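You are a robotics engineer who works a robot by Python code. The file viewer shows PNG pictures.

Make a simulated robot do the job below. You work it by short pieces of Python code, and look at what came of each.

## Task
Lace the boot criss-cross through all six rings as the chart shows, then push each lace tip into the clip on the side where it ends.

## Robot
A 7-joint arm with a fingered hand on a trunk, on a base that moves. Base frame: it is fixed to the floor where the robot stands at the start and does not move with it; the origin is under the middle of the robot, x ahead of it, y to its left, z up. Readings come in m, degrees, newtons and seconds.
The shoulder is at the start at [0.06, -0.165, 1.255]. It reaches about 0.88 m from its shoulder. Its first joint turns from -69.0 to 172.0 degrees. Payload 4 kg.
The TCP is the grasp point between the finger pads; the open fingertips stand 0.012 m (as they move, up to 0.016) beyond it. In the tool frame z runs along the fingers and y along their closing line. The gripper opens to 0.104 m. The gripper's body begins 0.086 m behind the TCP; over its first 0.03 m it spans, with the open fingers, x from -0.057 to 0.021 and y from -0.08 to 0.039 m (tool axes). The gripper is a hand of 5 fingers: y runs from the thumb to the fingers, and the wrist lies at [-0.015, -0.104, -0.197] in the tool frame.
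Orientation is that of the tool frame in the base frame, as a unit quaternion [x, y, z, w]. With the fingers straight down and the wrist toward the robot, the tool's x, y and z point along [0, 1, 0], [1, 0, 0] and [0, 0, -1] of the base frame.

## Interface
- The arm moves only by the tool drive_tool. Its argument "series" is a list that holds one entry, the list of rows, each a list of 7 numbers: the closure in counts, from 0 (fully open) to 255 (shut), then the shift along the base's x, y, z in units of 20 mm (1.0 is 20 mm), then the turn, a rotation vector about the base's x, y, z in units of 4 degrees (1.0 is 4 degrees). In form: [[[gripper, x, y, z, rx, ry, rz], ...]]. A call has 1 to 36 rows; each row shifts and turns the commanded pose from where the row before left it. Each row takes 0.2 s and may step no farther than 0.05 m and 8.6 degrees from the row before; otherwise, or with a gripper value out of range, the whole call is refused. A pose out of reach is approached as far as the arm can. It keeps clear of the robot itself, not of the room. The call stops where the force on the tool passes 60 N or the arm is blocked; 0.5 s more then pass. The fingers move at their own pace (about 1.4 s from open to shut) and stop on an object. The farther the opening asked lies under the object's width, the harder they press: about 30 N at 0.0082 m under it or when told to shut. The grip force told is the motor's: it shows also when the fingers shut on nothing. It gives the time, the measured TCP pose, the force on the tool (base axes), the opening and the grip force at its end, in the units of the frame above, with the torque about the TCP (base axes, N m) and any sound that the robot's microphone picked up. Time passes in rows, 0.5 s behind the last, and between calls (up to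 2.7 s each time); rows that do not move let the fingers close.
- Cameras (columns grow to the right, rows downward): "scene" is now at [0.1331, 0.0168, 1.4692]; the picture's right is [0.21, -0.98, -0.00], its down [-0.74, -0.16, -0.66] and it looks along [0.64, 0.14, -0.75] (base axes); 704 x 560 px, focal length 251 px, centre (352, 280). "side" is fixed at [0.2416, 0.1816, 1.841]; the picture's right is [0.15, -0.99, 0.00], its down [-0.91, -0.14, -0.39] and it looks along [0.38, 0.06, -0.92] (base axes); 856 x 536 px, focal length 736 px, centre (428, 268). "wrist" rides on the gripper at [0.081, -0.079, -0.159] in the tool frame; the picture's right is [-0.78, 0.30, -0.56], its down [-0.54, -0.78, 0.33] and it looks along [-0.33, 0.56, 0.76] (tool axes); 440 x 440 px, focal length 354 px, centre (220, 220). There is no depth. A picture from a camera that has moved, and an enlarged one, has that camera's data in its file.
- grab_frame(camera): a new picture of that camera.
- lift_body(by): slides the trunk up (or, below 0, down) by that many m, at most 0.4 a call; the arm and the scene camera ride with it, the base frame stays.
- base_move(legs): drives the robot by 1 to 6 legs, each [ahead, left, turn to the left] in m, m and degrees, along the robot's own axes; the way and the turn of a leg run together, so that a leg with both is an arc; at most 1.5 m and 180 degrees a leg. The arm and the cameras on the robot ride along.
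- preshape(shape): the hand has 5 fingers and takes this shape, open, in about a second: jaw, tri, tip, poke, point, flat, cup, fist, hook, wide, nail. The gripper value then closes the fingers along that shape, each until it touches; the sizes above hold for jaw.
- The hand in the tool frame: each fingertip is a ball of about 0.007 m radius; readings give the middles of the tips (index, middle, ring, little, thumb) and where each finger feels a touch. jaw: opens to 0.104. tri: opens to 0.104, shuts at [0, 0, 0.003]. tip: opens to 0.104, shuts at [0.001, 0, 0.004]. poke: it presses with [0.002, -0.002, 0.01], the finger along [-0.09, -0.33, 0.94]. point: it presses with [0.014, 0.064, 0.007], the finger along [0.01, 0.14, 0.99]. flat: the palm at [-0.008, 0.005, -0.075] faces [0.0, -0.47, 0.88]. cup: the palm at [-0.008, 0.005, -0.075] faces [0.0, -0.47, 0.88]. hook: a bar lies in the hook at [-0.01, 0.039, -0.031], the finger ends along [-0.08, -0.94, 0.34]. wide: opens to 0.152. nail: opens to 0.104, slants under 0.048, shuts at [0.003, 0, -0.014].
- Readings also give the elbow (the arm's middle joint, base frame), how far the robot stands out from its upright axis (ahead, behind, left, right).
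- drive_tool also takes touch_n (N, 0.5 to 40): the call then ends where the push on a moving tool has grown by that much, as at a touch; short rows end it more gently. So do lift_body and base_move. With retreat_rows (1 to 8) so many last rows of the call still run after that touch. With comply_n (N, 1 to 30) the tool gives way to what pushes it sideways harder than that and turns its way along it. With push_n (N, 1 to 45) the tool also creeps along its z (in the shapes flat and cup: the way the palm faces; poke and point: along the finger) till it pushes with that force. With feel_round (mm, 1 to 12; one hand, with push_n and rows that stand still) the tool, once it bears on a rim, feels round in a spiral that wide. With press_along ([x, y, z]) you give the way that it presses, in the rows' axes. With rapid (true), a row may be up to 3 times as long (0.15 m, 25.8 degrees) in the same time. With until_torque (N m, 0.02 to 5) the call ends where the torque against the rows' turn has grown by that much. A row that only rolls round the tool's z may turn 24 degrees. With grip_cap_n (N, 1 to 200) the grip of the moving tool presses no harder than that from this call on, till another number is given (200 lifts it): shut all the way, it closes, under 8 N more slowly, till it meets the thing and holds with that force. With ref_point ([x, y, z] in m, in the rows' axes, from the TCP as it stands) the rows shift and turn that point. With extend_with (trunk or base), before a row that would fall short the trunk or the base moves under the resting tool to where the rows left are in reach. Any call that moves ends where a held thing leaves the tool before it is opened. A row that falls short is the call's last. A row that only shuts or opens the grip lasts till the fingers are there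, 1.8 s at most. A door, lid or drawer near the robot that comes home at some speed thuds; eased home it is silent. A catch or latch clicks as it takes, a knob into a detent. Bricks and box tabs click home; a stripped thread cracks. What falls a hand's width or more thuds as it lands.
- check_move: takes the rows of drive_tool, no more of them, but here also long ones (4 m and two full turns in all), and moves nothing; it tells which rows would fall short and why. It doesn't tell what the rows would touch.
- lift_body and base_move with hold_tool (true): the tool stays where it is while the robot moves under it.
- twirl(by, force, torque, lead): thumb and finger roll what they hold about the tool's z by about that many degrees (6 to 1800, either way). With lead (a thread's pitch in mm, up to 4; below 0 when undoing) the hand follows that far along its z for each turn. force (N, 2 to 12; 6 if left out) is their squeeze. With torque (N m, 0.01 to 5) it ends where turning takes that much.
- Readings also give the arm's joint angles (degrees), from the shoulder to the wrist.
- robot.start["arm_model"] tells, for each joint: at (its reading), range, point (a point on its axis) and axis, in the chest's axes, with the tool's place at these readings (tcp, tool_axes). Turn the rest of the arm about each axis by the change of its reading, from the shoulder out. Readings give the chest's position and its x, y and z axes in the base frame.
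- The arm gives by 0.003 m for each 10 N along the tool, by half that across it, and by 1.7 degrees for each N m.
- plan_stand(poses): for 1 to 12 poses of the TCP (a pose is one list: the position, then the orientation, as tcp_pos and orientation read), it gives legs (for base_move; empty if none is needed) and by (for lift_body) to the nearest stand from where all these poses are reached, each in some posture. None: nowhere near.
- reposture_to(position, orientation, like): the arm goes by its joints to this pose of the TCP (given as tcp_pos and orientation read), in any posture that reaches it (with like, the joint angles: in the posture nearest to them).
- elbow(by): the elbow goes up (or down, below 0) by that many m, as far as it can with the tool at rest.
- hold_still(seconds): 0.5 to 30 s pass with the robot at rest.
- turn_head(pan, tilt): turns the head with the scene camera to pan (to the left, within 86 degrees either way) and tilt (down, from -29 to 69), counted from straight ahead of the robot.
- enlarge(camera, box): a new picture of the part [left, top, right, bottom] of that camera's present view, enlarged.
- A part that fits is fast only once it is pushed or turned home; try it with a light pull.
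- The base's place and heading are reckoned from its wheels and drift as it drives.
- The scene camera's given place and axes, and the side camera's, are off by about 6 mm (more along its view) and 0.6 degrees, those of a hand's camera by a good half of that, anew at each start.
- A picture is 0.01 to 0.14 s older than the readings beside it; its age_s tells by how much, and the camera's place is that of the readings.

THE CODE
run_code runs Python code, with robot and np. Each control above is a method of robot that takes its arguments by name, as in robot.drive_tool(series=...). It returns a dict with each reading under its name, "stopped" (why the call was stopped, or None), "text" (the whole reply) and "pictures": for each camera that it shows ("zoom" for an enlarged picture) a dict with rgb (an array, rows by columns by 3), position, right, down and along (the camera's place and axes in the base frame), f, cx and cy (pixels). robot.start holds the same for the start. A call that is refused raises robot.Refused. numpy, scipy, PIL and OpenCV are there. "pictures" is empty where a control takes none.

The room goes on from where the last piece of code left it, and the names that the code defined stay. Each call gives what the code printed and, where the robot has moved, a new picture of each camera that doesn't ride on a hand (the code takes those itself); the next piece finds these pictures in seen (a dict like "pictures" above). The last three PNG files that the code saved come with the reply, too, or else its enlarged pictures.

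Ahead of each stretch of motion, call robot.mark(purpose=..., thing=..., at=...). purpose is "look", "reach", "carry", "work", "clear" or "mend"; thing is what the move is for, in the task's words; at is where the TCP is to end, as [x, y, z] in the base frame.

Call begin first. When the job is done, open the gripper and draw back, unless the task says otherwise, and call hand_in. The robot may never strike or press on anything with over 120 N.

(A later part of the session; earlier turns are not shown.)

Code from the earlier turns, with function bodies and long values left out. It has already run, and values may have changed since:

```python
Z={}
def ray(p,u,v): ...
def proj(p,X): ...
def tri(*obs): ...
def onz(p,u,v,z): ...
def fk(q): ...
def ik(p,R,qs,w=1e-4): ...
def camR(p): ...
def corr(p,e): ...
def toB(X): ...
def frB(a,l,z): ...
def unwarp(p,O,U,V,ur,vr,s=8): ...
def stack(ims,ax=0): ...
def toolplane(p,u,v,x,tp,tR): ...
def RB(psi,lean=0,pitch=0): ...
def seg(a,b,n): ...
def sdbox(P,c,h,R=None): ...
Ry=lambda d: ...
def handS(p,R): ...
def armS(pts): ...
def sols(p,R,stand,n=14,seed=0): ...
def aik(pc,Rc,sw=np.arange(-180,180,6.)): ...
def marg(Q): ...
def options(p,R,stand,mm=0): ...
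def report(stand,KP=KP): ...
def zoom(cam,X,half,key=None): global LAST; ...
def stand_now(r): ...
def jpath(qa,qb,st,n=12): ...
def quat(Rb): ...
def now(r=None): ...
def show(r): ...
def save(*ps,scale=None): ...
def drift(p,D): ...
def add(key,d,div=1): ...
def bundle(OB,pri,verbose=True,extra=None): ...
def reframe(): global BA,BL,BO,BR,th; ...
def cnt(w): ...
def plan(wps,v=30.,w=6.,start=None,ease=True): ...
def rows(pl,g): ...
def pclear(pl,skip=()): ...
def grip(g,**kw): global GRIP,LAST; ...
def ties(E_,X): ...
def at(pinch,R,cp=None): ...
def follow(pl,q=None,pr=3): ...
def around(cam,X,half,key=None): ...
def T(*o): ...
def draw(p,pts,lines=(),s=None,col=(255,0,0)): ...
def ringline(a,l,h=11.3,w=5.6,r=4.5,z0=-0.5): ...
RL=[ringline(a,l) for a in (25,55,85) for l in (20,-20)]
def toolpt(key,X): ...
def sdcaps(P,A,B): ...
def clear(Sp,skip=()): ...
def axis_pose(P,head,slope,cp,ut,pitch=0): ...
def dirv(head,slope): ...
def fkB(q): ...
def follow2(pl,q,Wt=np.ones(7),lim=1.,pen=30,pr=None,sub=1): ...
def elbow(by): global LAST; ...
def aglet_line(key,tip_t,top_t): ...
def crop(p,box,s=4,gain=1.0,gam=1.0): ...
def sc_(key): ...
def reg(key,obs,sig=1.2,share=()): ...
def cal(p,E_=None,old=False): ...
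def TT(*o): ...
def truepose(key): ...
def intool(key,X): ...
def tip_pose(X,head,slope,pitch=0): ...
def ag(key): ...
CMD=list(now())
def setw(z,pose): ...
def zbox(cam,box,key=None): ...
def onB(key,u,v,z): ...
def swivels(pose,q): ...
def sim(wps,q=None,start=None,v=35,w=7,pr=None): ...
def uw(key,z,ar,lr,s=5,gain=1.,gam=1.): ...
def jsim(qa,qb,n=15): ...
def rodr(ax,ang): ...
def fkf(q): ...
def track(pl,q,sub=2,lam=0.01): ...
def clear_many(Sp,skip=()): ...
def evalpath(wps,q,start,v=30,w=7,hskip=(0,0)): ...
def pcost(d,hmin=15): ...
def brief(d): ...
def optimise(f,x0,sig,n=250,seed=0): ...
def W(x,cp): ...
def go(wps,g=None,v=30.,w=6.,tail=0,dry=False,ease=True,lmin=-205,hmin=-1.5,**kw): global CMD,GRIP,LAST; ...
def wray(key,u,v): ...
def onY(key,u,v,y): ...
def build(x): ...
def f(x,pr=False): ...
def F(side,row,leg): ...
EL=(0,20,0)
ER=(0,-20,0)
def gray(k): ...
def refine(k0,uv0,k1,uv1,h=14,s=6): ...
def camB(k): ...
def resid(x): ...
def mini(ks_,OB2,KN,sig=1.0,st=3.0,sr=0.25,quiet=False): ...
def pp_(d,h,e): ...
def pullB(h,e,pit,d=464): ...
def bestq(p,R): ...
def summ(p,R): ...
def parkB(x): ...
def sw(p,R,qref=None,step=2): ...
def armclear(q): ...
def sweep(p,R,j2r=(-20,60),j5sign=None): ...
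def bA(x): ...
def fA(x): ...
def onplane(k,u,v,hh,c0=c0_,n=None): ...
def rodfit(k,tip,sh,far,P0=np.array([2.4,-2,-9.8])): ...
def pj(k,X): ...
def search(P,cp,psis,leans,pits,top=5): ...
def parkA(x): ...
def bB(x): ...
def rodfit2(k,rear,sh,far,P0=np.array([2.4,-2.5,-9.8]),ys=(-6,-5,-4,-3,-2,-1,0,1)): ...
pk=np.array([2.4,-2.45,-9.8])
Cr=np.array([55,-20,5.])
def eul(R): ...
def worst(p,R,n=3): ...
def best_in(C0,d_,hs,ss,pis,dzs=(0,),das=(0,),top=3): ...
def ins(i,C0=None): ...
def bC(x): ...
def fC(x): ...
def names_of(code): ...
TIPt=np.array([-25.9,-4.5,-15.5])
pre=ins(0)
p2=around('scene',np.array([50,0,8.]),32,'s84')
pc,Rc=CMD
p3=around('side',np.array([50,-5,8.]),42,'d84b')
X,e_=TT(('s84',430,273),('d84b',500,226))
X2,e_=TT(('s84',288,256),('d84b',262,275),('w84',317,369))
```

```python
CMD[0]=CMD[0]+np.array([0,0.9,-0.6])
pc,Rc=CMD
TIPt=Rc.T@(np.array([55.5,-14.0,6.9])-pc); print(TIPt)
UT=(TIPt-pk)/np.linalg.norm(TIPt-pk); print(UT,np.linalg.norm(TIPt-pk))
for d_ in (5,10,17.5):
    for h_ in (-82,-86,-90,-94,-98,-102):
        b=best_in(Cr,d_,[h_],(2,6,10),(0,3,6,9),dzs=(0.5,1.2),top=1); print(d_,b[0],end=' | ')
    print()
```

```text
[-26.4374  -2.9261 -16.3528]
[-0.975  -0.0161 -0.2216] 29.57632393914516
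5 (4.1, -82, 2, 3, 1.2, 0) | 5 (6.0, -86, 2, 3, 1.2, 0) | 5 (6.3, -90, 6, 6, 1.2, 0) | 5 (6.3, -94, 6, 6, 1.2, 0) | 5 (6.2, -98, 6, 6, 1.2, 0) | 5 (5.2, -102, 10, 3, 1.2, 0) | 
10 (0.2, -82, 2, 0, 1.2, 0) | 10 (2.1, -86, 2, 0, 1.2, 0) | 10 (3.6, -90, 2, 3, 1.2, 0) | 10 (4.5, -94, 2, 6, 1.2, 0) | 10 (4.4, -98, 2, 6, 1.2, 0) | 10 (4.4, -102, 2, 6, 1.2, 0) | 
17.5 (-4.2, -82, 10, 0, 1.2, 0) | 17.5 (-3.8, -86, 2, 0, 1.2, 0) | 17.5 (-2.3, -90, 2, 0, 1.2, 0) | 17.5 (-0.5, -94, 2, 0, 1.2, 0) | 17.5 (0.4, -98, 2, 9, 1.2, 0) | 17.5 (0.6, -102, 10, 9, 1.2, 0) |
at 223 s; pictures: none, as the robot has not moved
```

```python
INS=[(-6,-77,16,5,0),(0,-79,13,5,0.2),(5,-85,8,4,0.6),(10,-93,4,5,1.0),(14,-98,3,8,1.2),(17.2,-100,3,9,1.2)]
for i in range(6): print(eul(ins(i)[1]),clear(handS(*ins(i))),np.round(ins(i)[0]+ins(i)[1]@pk,1))
robot.mark(purpose="work", thing="lace tip through the right middle ring", at=[float(v) for v in frB(*ins(5)[0])])
r=go([ins(1),ins(2)],v=3.5,w=3,tail=0)
p4=zbox('wrist',[130,190,350,410],'w85')
p2=around('scene',np.array([50,0,8.]),32,'s85')
p3=around('side',np.array([50,-5,8.]),42,'d85')
save(draw(Z['w85'],[],RL),p2,p3)
```

```text
[ 15.3 -28.7   5.8] (2.3, 'rings') [47.3 13.3 14.8]
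[ 13.2 -25.7   5.6] (3.3, 'rings') [49.5  8.3 11.9]
[  6.9 -20.7   4.4] (5.0, 'rings') [52.9  4.2  9. ]
[ -0.9 -16.7   5.3] (4.2, 'rings') [56.  -0.5  7.4]
[ -5.2 -15.5   8.3] (3.3, 'flapR') [57.2 -4.6  7. ]
[ -7.  -15.5   9.4] (0.8, 'rings') [57.1 -7.8  6.8]
rows 7 hand ((2.7, 'rings'), 0, 7) elbow l min -109 joint margin 38 err 0.1 arm (88.6, 'toe') end [  11.   45.    6.  106.   64.  -74.    9. -345. -109.   40.]
t 225.3 stop None tcpB [56.4  4.9 -0.2] F [-0.3, -0.1, 0.7] w 0.0001 gf 4.7 q [11.4, 44.8, 5.8, 105.9, 63.4, -73.6, 10.0] elbow [-344. -108.   41.] tips [0.0041, 0.0047, -0.0137] [0.003, -0.0105, -0.0165] chestz 1.2548
    touch: [[0.0007, -0.0012, -0.0076], -, -, -, [0.0008, -0.0057, -0.009]]
    joints allow a turn about the tool's z of: [160.0, -170.0]
read-cmd [ 0.51 -0.83  0.55] [ 0.05 -0.13 -0.37]
at 225 s; pictures: scene, side, v0.png, v1.png, v2.png
```

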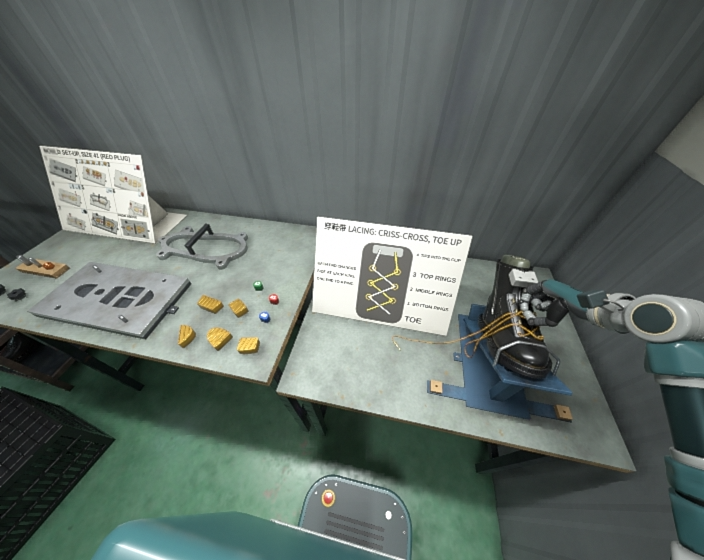

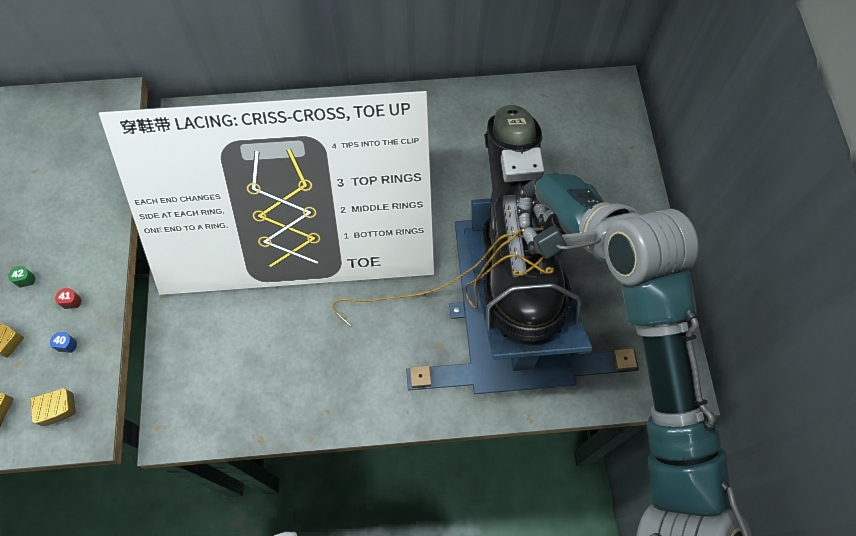

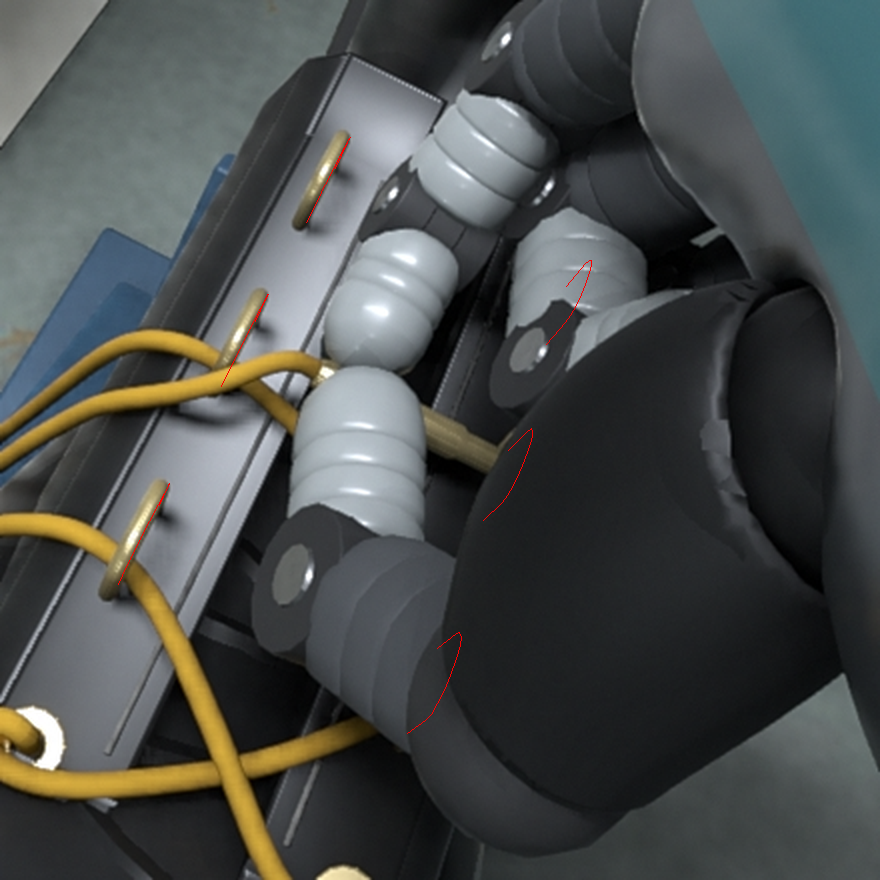

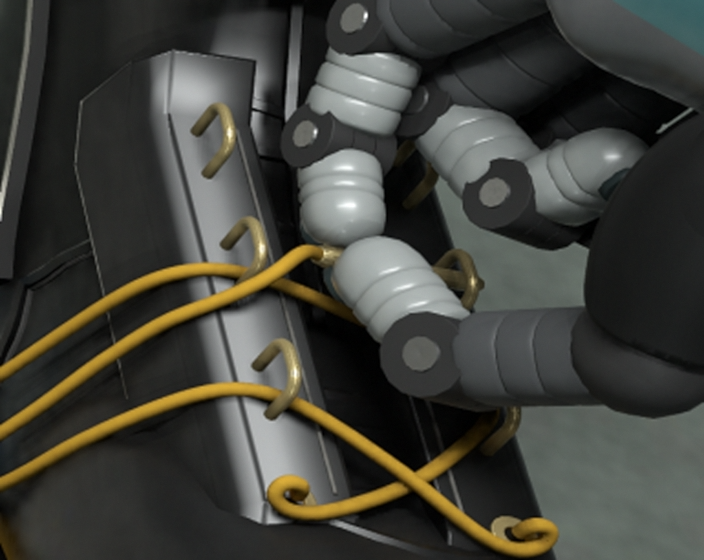

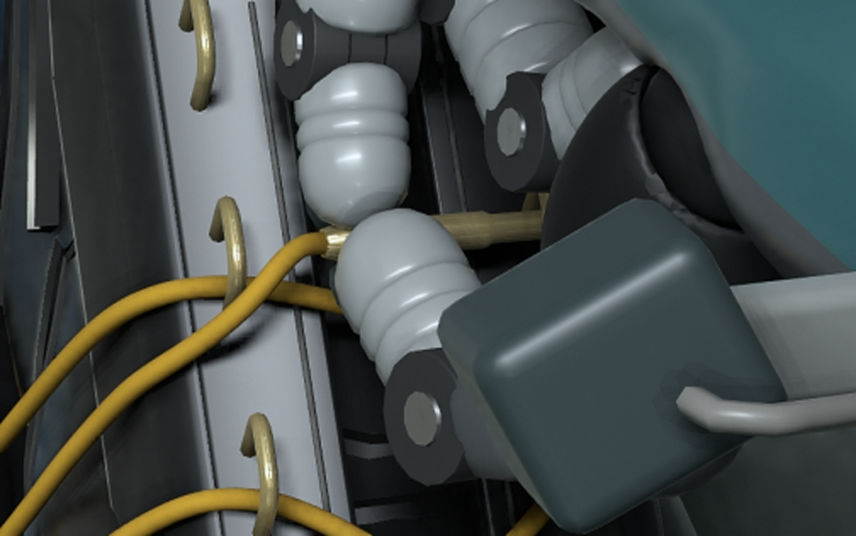

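```python
reg('w85',[(F('L',1,'f'),(112,594)),(F('L',1,'b'),(155,513)),(F('L',3,'f'),(301,223)),(F('L',3,'b'),(331,166)),(EL,(33,738))])
CMD[0]=CMD[0]+Z['w85']['dl']*0.8
r=go([ins(3),ins(4),ins(5)],v=3,w=2.5,tail=1,touch_n=3)
p4=zbox('wrist',[130,190,350,410],'w86')
p2=around('scene',np.array([50,-10,8.]),32,'s86')
p3=around('side',np.array([50,-10,8.]),42,'d86')
save(draw(Z['w86'],[],RL),p2,p3)
```

```text
w85 shift [ 1.01 -0.39 -0.57] res [ 0.2 -4.9 -1.3 -3.4  1.9  1.2  0.3  3.9 -0.6  3.7]
rows 10 hand ((0.8, 'rings'), 8, 9) elbow l min -109 joint margin 30 err 0.1 arm (93.9, 'toe') end [   6.   42.    7.  114.   44.  -70.   25. -365.  -97.   24.]
t 227.9 stop stopped in row 10: the force on the tool changed by as much as was asked; the commanded pose now lies on the row's line, as far along as the tool got tcpB [59.6 -5.2 -2.9] F [0.3, 0.7, -0.9] w 0.0001 gf 5.0 q [6.4, 42.2, 6.7, 114.9, 43.3, -70.9, 26.0] elbow [-365.  -93.   27.] tips [0.0041, 0.0047, -0.0137] [0.004, -0.0095, -0.0145] chestz 1.2548
    touch: [[0.0009, 0.0003, -0.0091], -, -, -, [0.0019, -0.0053, -0.009]]
    joints allow a turn about the tool's z of: [70.0, -200.0]
    stopped in row 10: the force on the tool changed by as much as was asked; the commanded pose now lies on the row's line, as far along as the tool got
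read-cmd [-1.51  2.99 -0.22] [-0.07  0.46  0.05]
CMD reset to reading
at 228 s; pictures: scene, side, v0.png, v1.png, v2.png
```

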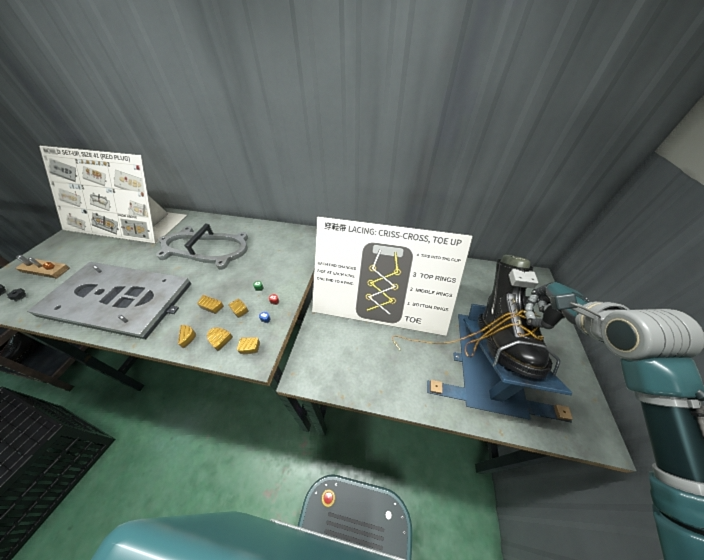

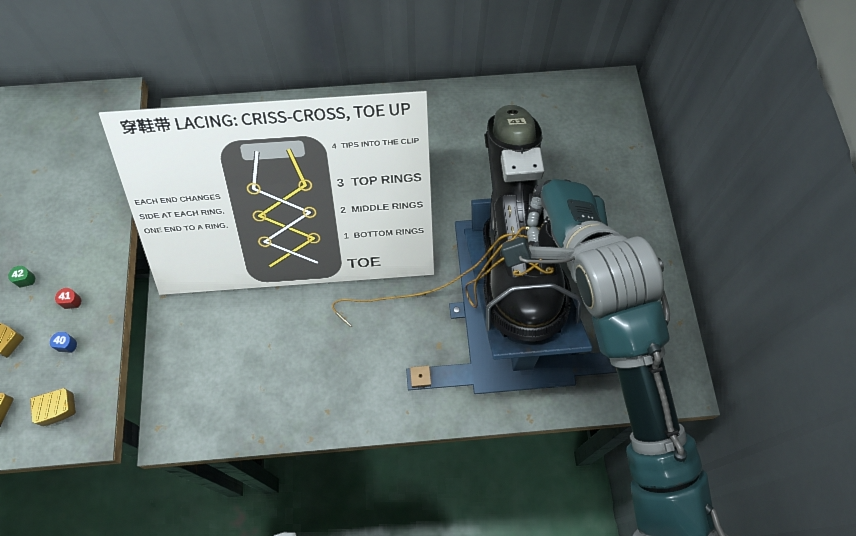

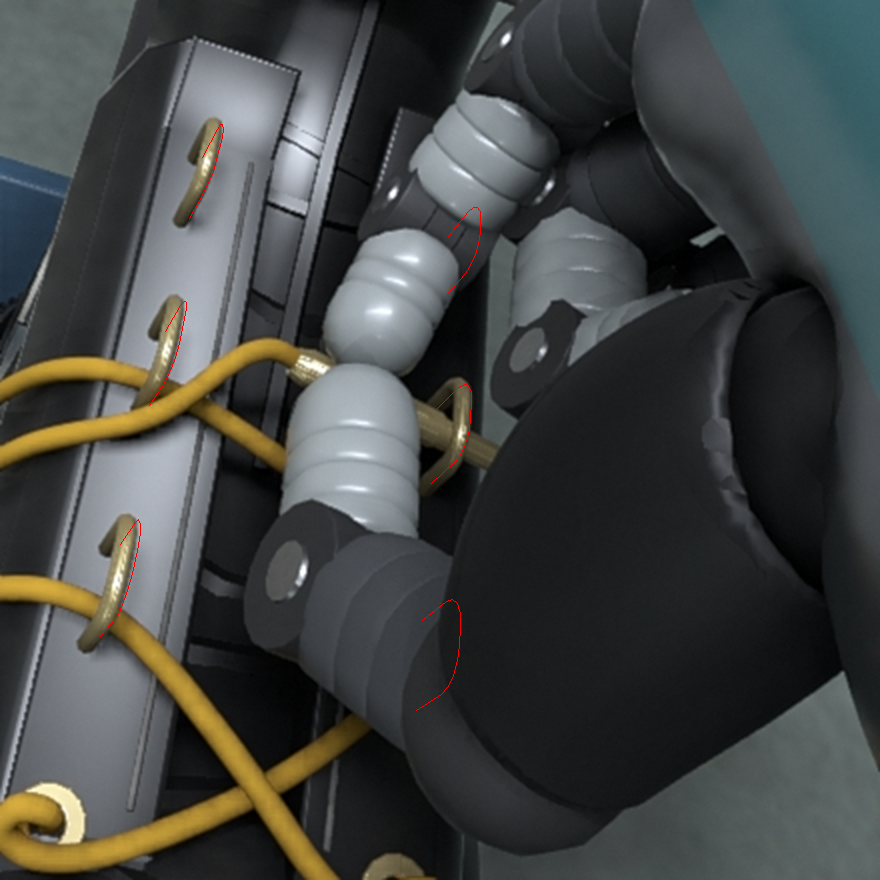

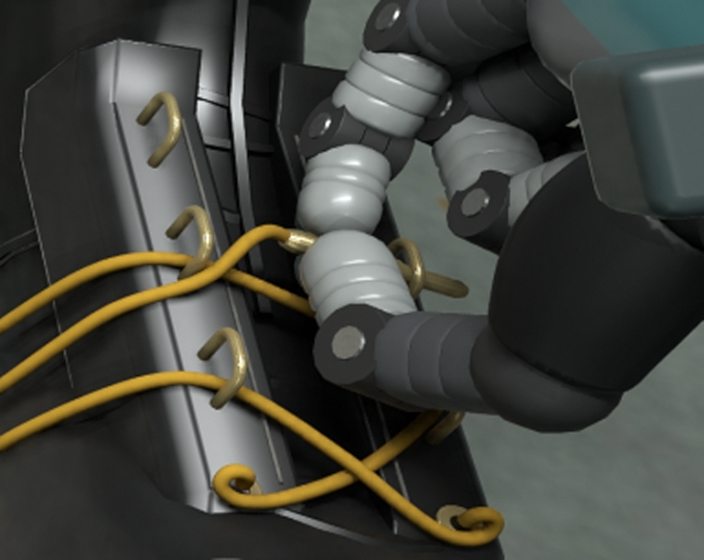

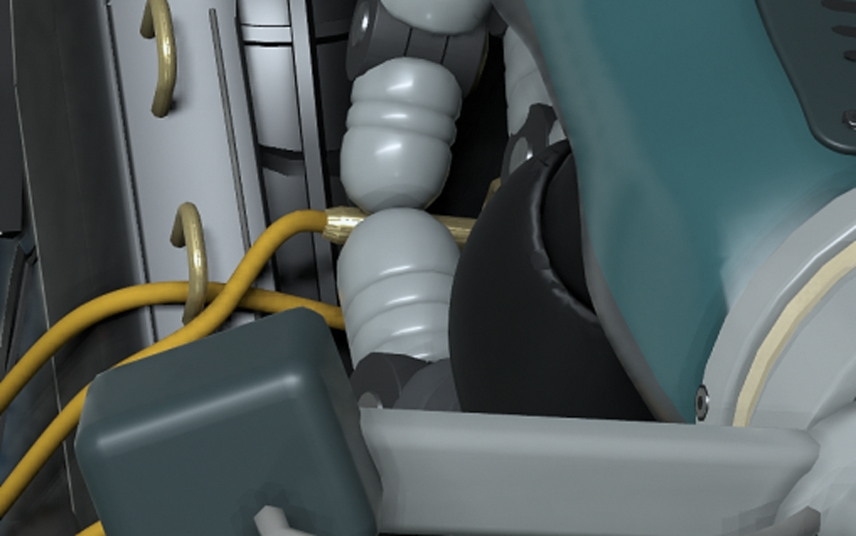

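```python
reg('w86',[(F('L',1,'f'),(86,645)),(F('L',1,'b'),(106,551)),(F('L',2,'b'),(155,331)),(F('L',3,'f'),(180,219)),(F('L',3,'b'),(194,158)),(EL,(52,817)),(F('R',2,'f'),(424,490))])
reg('s86',[(F('L',1,'f'),(215,405)),(F('L',1,'b'),(203,356)),(F('L',2,'b'),(172,236)),(F('L',3,'f'),(154,163)),(F('L',3,'b'),(143,121)),(F('R',1,'f'),(432,440)),(EL,(240,483)),(ER,(459,520))])
X2,e_=TT(('s86',281,237),('w86',295,359)); print('rear',X2,e_,intool('w86',X2))
for z in (4,5,6,7,8,9): print(z,'tip',onB('s86',467,293,z),'| wrist sh',onB('w86',452,440,z),onB('w86',490,457,z))
p1=zbox('wrist',[205,265,275,335],'c86')
p2=around('scene',np.array([55,-20,6.]),14,'s86b')
save(p1,p2)
```

```text
w86 shift [ 0.74 -1.29  0.03] res [ 2.1 -4.1  2.4 -3.   0.3  2.8  0.1  1.5 -0.5  1.3 -2.7  5.  -1.2 -3.8]
s86 shift [-0.82  1.73  0.65] res [ 1.3 -2.4  0.7 -0.6 -0.4 -1.2 -1.4  0.2 -1.4  0.9 -0.9 -2.7  0.1  3.1  1.4  2.5]
rear [58.6  2.3  6.6] [0.0, 0.0] [10.6937 -1.7406 -7.287 ]
4 tip [ 53.6 -33.4   4. ] | wrist sh [ 54.8 -21.9   4. ] [ 53.9 -27.7   4. ]
5 tip [ 52.8 -32.6   5. ] | wrist sh [ 54.3 -21.5   5. ] [ 53.3 -27.2   5. ]
6 tip [ 52.  -31.9   6. ] | wrist sh [ 53.7 -21.1   6. ] [ 52.8 -26.8   6. ]
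7 tip [ 51.2 -31.1   7. ] | wrist sh [ 53.1 -20.6   7. ] [ 52.2 -26.3   7. ]
8 tip [ 50.4 -30.4   8. ] | wrist sh [ 52.5 -20.2   8. ] [ 51.6 -25.8   8. ]
9 tip [ 49.6 -29.7   9. ] | wrist sh [ 52.  -19.8   9. ] [ 51.1 -25.4   9. ]
at 228 s; pictures: v0.png, v1.png
```

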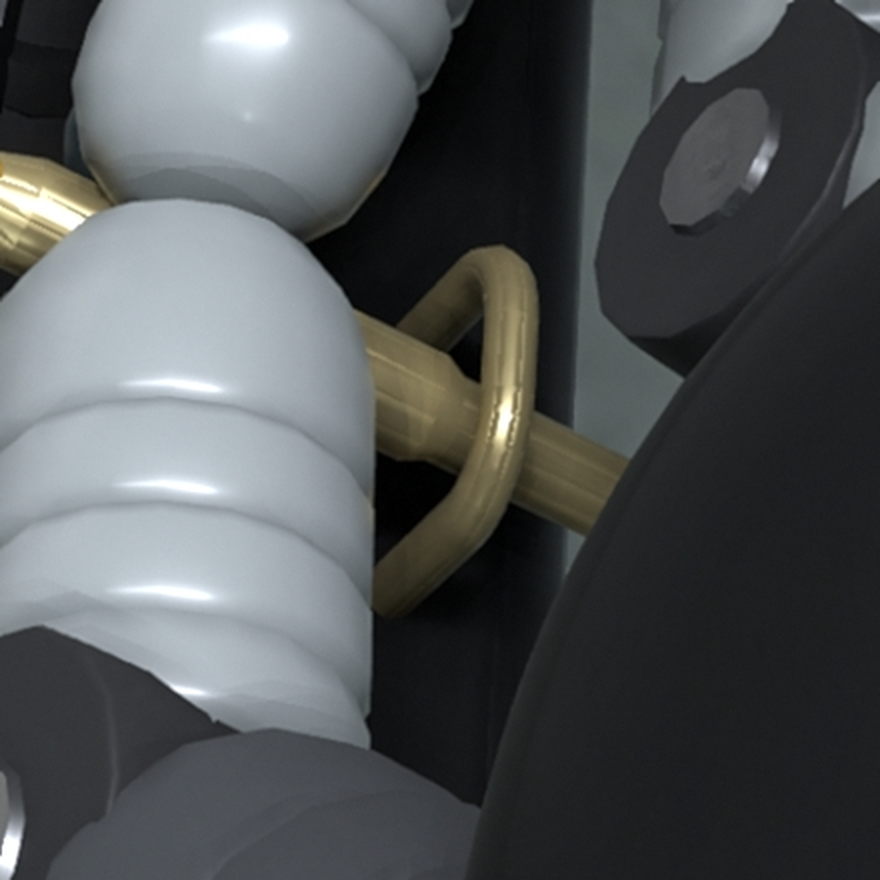

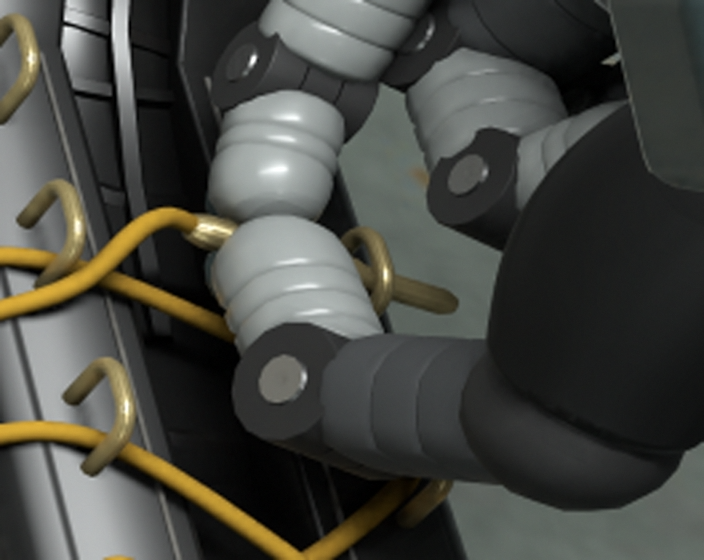

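```python
CMD[0]=CMD[0]+Z['w86']['dl']+np.array([0,0,-0.5])
pc,Rc=CMD
Xt=np.array([51.3,-31.2,6.8]); Xr=np.array([58.6,2.3,6.6])
print('pinch',pc+Rc@pk, eul(Rc))
TIPt=Rc.T@(Xt-pc); rr=Rc.T@(Xr-pc); UT=(TIPt-rr)/np.linalg.norm(TIPt-rr); print(TIPt,rr,UT)
C2=np.array([55,-20,3.6])
for d_ in (11,13,14):
    b=best_in(C2,d_,range(-104,-91,2),(0,3,6,9),(3,6,9,12),top=3); print(d_,b)
```

```text
pinch [56.4528 -6.1253  6.1897] [ -7.1 -15.4   8.9]
[-22.0447  -3.303  -17.3758] [10.8262 -1.6659 -7.7633] [-0.9587 -0.0477 -0.2804]
11 [(0.6, -98, 3, 6, 0, 0), (0.6, -98, 6, 6, 0, 0), (0.5, -98, 3, 3, 0, 0)]
13 [(-0.7, -98, 0, 6, 0, 0), (-0.9, -98, 0, 3, 0, 0), (-1.0, -100, 6, 9, 0, 0)]
14 [(-1.6, -100, 0, 9, 0, 0), (-1.6, -98, 0, 9, 0, 0), (-1.7, -100, 3, 9, 0, 0)]
at 228 s; pictures: none, as the robot has not moved
```

```python
robot.mark(purpose="mend", thing="grip the lace tip nearer its rear end in the right middle ring", at=[float(v) for v in frB(58,-2,-9)])
C2=np.array([54.9,-20,4.2])
w=[tip_pose(C2+10.6*dirv(-99,0),-99,0,7),tip_pose(C2+[0,0,-0.5]+13*dirv(-98,0),-98,0,6)]
print([(eul(R),np.round(p+R@pk,1),clear(handS(p,R))) for p,R in w])
r=go(w,v=1.5,w=2,tail=0,hmin=-2,touch_n=2.5)
p4=zbox('wrist',[170,230,310,370],'w87')
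p2=around('scene',np.array([55,-15,6.]),22,'s87')
save(p4,p2)
```

```text
[(array([ -4.2, -15.8,   7.3]), array([56.9, -5.1,  3.7]), (0.4, 'flapR')), (array([ -3.5, -15.9,   6.2]), array([56.3, -7.5,  3.3]), (-0.7, 'rings'))]
rows 6 hand ((-0.7, 'rings'), 5, 6) elbow l min -105 joint margin 30 err 0.0 arm (94.0, 'toe') end [   8.   44.    6.  111.   50.  -72.   21. -358. -105.   33.]
t 229.7 stop None tcpB [57.8 -7.  -5.1] F [-0.3, 0.1, 0.5] w 0.0001 gf 5.4 q [7.9, 43.9, 5.9, 111.9, 49.4, -71.5, 21.3] elbow [-359. -104.   34.] tips [0.003, 0.0054, -0.0128] [0.0033, -0.0099, -0.0146] chestz 1.2548
    touch: [[0.0015, -0.0008, -0.0092], -, -, -, [0.0021, -0.0036, -0.01]]
    joints allow a turn about the tool's z of: [70.0, -190.0]
read-cmd [-2.01  0.42  1.37] [-0.22 -0.35  0.14]
at 230 s; pictures: scene, side, v0.png, v1.png
```

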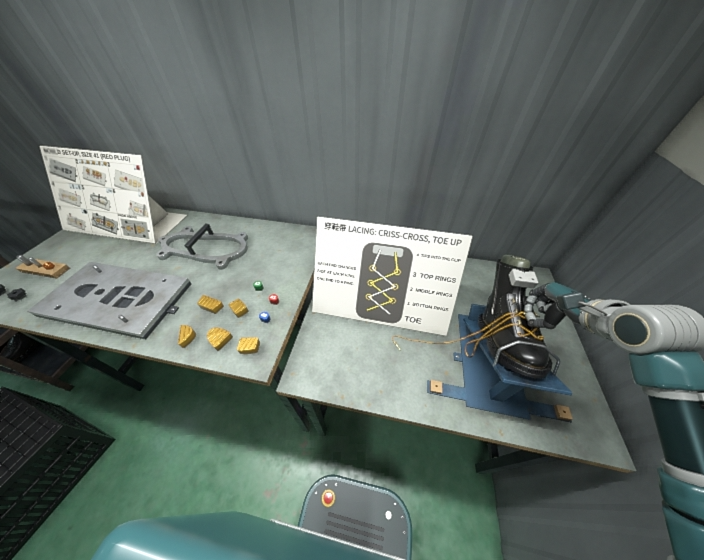

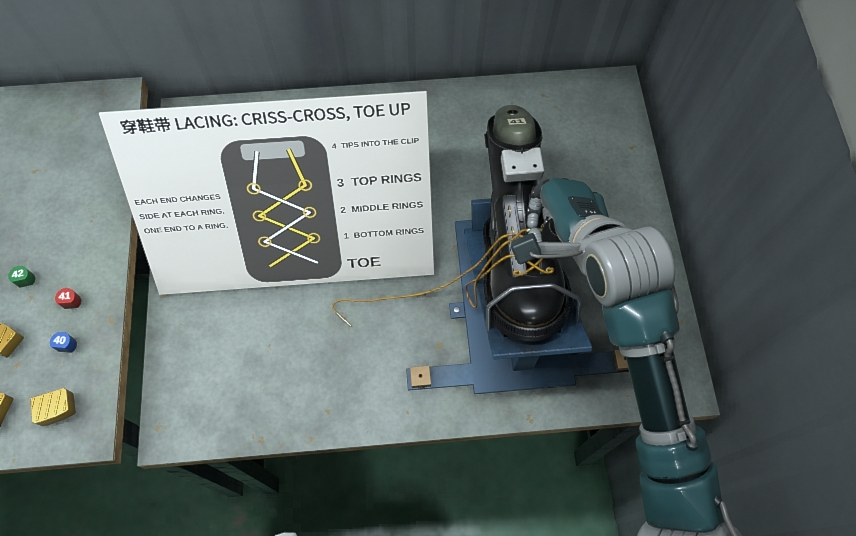

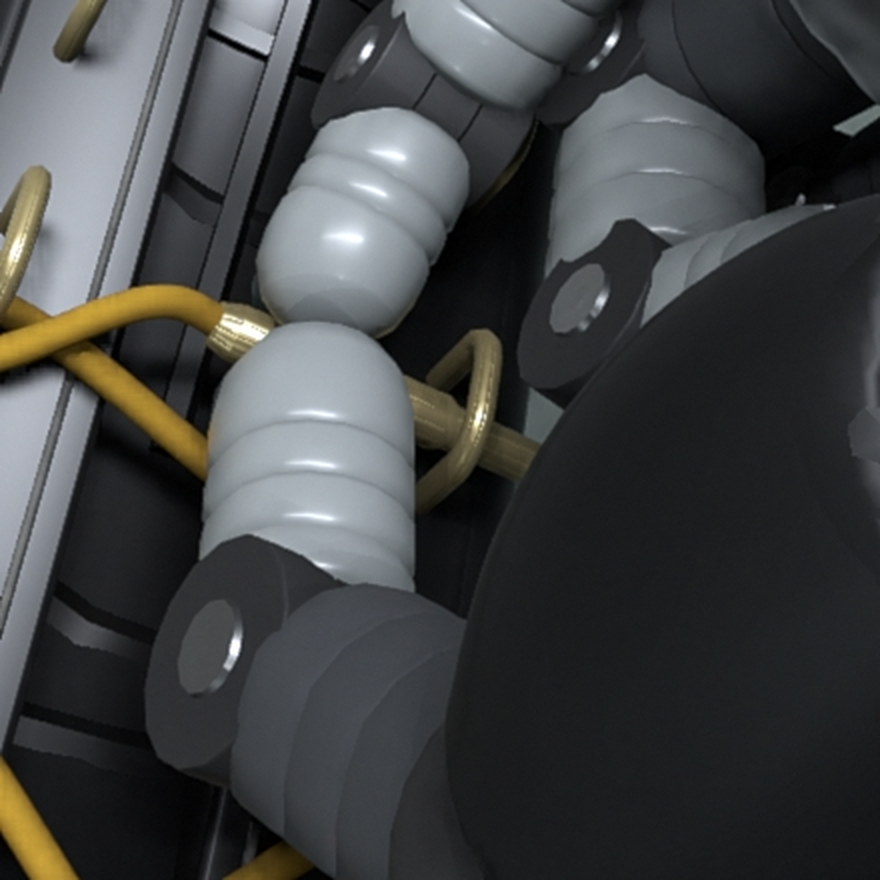

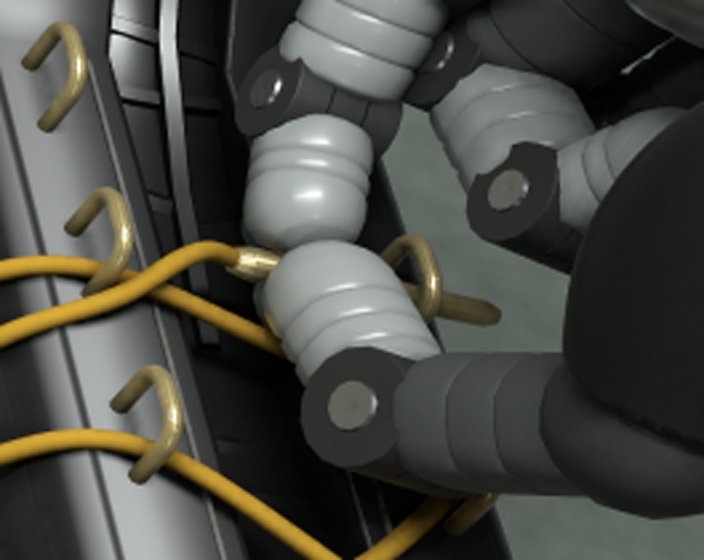

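```python
reg('s87',[(F('L',1,'f'),(137,477)),(F('L',1,'b'),(118,406)),(F('L',2,'b'),(72,229)),(F('L',3,'f'),(46,126)),(F('L',3,'b'),(29,63)),(F('R',1,'f'),(454,529))])
p4=zbox('wrist',[130,190,350,410],'w87b')
save(draw(Z['w87b'],[],RL))
for z in (3,4,5,6): print(z,onB('s87',500,317,z),onB('s87',231,259,z))
```

```text
s87 shift [ 1.45  0.02 -2.12] res [ 0.9 -0.9  1.5  0.9  0.5  1.1 -1.4 -0.8 -0.5  1.8 -1.1 -1.9]
3 [ 54.  -33.3   3. ] [56.9  1.3  3. ]
4 [ 53.2 -32.5   4. ] [56.1  1.9  4. ]
5 [ 52.4 -31.8   5. ] [55.3  2.6  5. ]
6 [ 51.6 -31.1   6. ] [54.5  3.2  6. ]
at 230 s; pictures: v0.png
```

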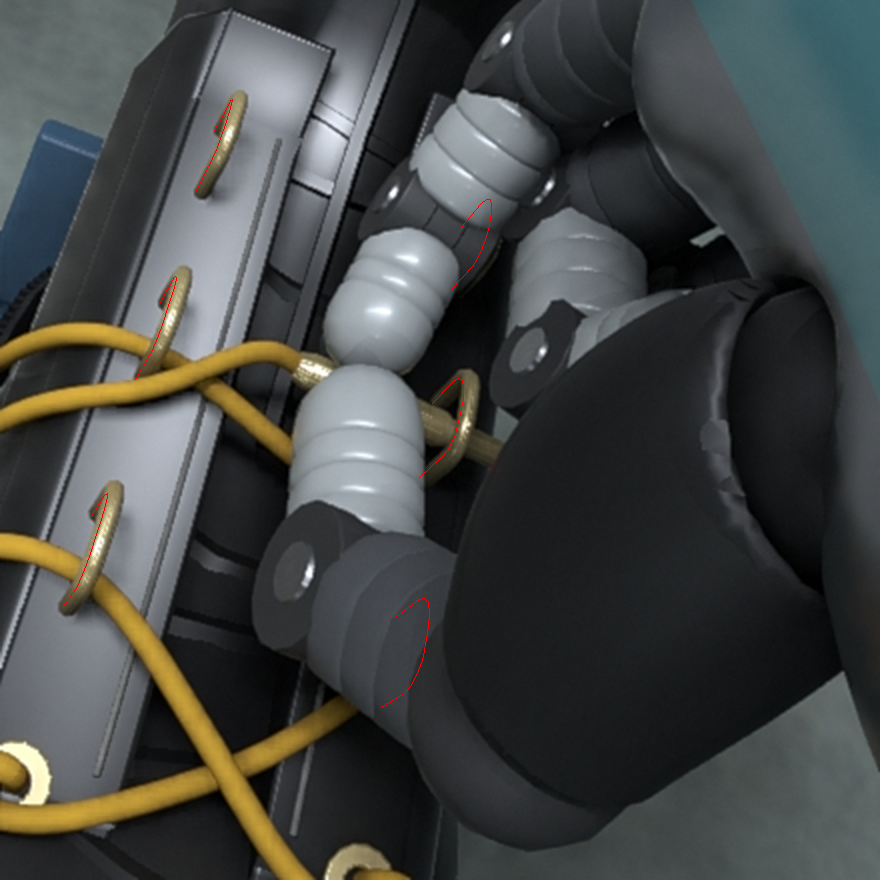

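```python
reg('w87b',[(F('L',1,'f'),(67,607)),(F('L',1,'b'),(97,515)),(F('L',2,'b'),(163,302)),(F('L',3,'f'),(202,191)),(F('L',3,'b'),(221,130)),(F('R',2,'f'),(425,480))])
CMD[0]=CMD[0]+Z['w87b']['dl']*0.8
pc,Rc=CMD; print('pinch',pc+Rc@pk,'tip',pc+Rc@TIPt)
robot.mark(purpose="work", thing="lace tip through the right middle ring", at=[float(v) for v in frB(*(pc+[0,-4,0]))])
P=pc+Rc@pk
w=[at(P+[0.1,-4.0,0.3],RB(-4.5,-14.5,7),pk)]
print(worst(*w[0],n=5))
r=go(w,v=1.2,w=2,tail=0,hmin=-5,touch_n=1.5,ease=False)
p4=zbox('wrist',[130,190,350,410],'w88')
p2=around('scene',np.array([55,-15,6.]),22,'s88')
save(draw(Z['w88'],[],RL),p2)
```

```text
w87b shift [ 0.09  0.49 -1.07] res [ 1.1  0.2  0.1  0.5  1.1  1.8 -2.4  0.4 -2.1  0.5  1.3 -3.4]
pinch [56.406  -7.0816  2.3958] tip [ 53.1648 -32.4777   2.8425]
[(12, (-4.5, 'rings')), (13, (-4.5, 'rings')), (1, (-3.1, 'rings')), (2, (-3.1, 'rings')), (14, (-1.3, 'rings'))]
rows 4 hand ((-4.5, 'rings'), 3, 4) elbow l min -107 joint margin 33 err 0.0 arm (94.5, 'toe') end [   7.   44.    6.  111.   49.  -71.   20. -360. -107.   34.]
t 231.2 stop stopped in row 4: the force on the tool changed by as much as was asked; the commanded pose now lies on the row's line, as far along as the tool got tcpB [59.6 -9.5 -4.3] F [-0.5, 2.5, -0.2] w 0.0001 gf 4.9 q [8.1, 44.3, 5.7, 111.8, 49.3, -71.3, 20.5] elbow [-360. -107.   37.] tips [0.0056, 0.0031, -0.013] [0.0033, -0.0099, -0.0146] chestz 1.2548
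    touch: [[0.0028, -0.0013, -0.0077], -, -, -, [0.0026, -0.005, -0.008]]
    joints allow a turn about the tool's z of: [70.0, -190.0]
    stopped in row 4: the force on the tool changed by as much as was asked; the commanded pose now lies on the row's line, as far along as the tool got
read-cmd [-0.59  1.75  2.67] [0.31 0.29 0.12]
CMD reset to reading
at 231 s; pictures: scene, side, v0.png, v1.png
```

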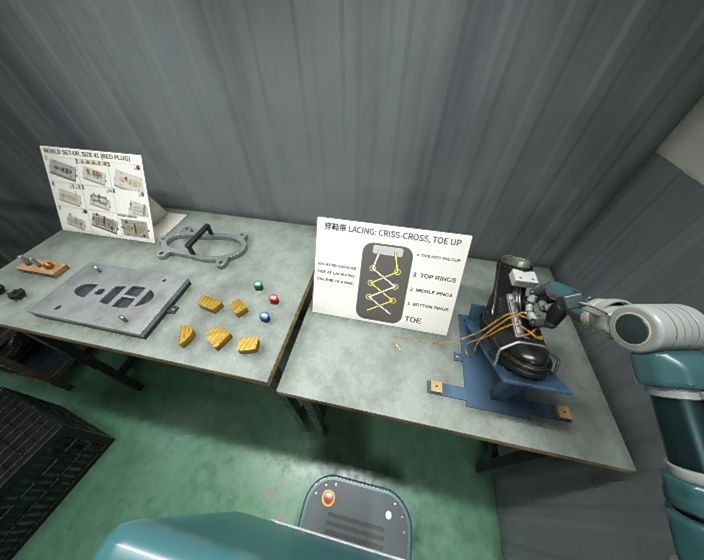

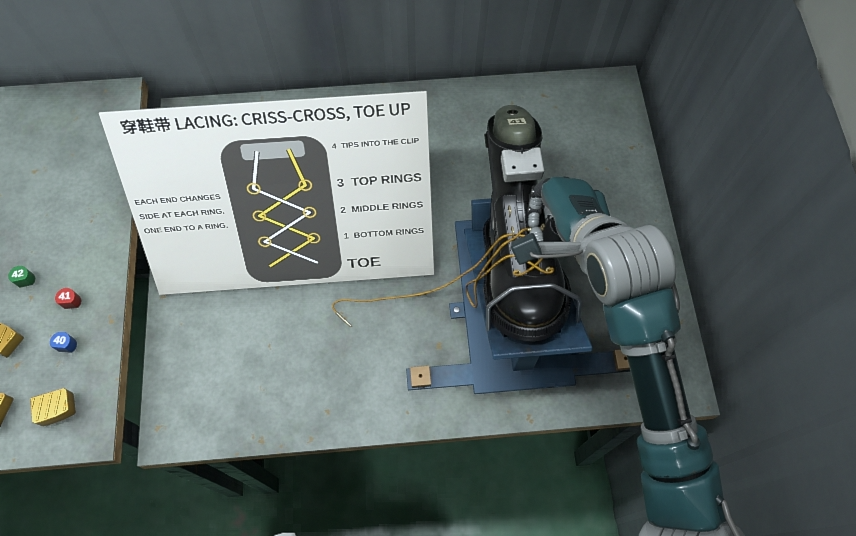

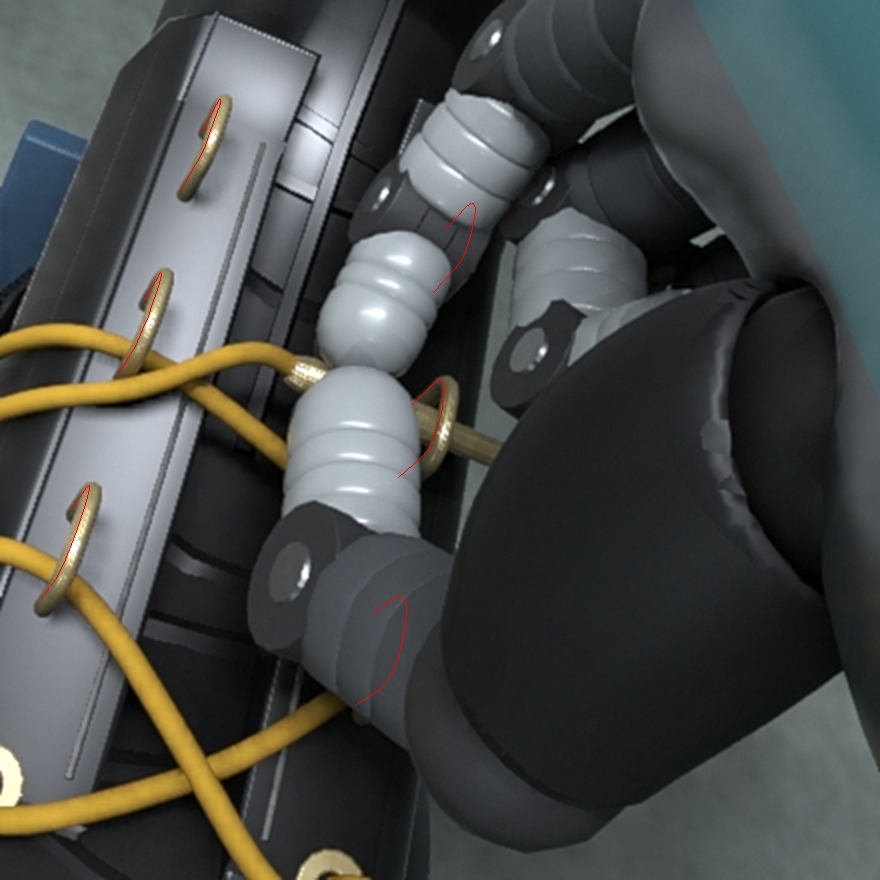

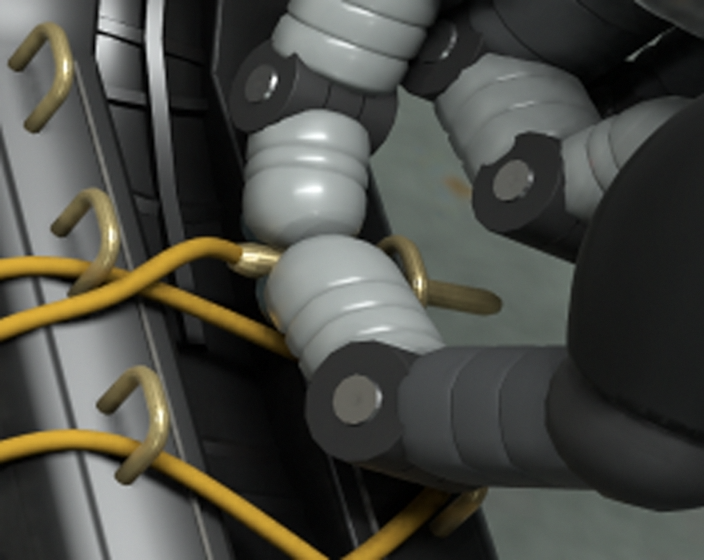

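```python
reg('s88',[(F('L',1,'f'),(123,478)),(F('L',1,'b'),(104,407)),(F('L',2,'b'),(58,230)),(F('L',3,'f'),(32,127)),(F('L',3,'b'),(15,64)),(F('R',1,'f'),(440,530))])
reg('w88',[(F('L',1,'f'),(44,608)),(F('L',1,'b'),(74,517)),(F('L',2,'b'),(145,305)),(F('L',3,'f'),(186,194)),(F('L',3,'b'),(204,133))])
X2,e_=TT(('s88',237,256),('w88',290,365)); print('rear',X2,e_,intool('w88',X2))
for z in (3,4,5,6): print(z,onB('s88',502,304,z),onB('w88',490,454,z))
print(truepose('w88')[0]+truepose('w88')[1]@pk)
```

```text
s88 shift [ 1.38 -0.01 -2.08] res [ 1.  -0.9  1.5  0.9  0.5  1.1 -1.4 -0.8 -0.5  1.7 -1.1 -1.9]
w88 shift [ 1.36  0.36 -1.55] res [-0.2 -1.1  0.7 -1.2  1.   0.7 -2.2  0.5  0.2  1.4]
rear [55.8  0.5  6.2] [0.0002, 0.0002] [12.1377 -4.4132 -9.9251]
3 [ 57.  -36.1   3. ] [ 56.1 -30.    3. ]
4 [ 56.1 -35.4   4. ] [ 55.5 -29.6   4. ]
5 [ 55.3 -34.7   5. ] [ 55.  -29.2   5. ]
6 [ 54.5 -33.9   6. ] [ 54.4 -28.8   6. ]
[57.3239 -9.0289  3.8398]
at 231 s; pictures: none, as the robot has not moved
```

```python
CMD[0]=CMD[0]+Z['w88']['dl']*0.6
robot.mark(purpose="reach", thing="lace tip outside the right middle ring", at=[float(x) for x in frB(56,-30,-10)])
r=grip(cnt(11))
p4=zbox('wrist',[130,190,350,410],'w89')
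p2=around('scene',np.array([55,-15,6.]),22,'s89')
save(p4,p2)
```

```text
t 232.7 stop None tcpB [59.5 -9.4 -4.1] F [-0.1, 1.8, 0.6] w 0.017 gf 0.1 q [8.2, 44.3, 5.7, 111.8, 49.4, -71.4, 20.5] elbow [-360. -108.   36.] tips [0.0029, 0.0135, -0.0142] [0.0026, -0.0187, -0.0142] chestz 1.2548
    mean force: [0.22, 1.4, 0.24]
    touch: [-, -, -, -, [-0.0083, -0.0396, -0.0218]]
    joints allow a turn about the tool's z of: [70.0, -190.0]
at 233 s; pictures: scene, side, v0.png, v1.png
```

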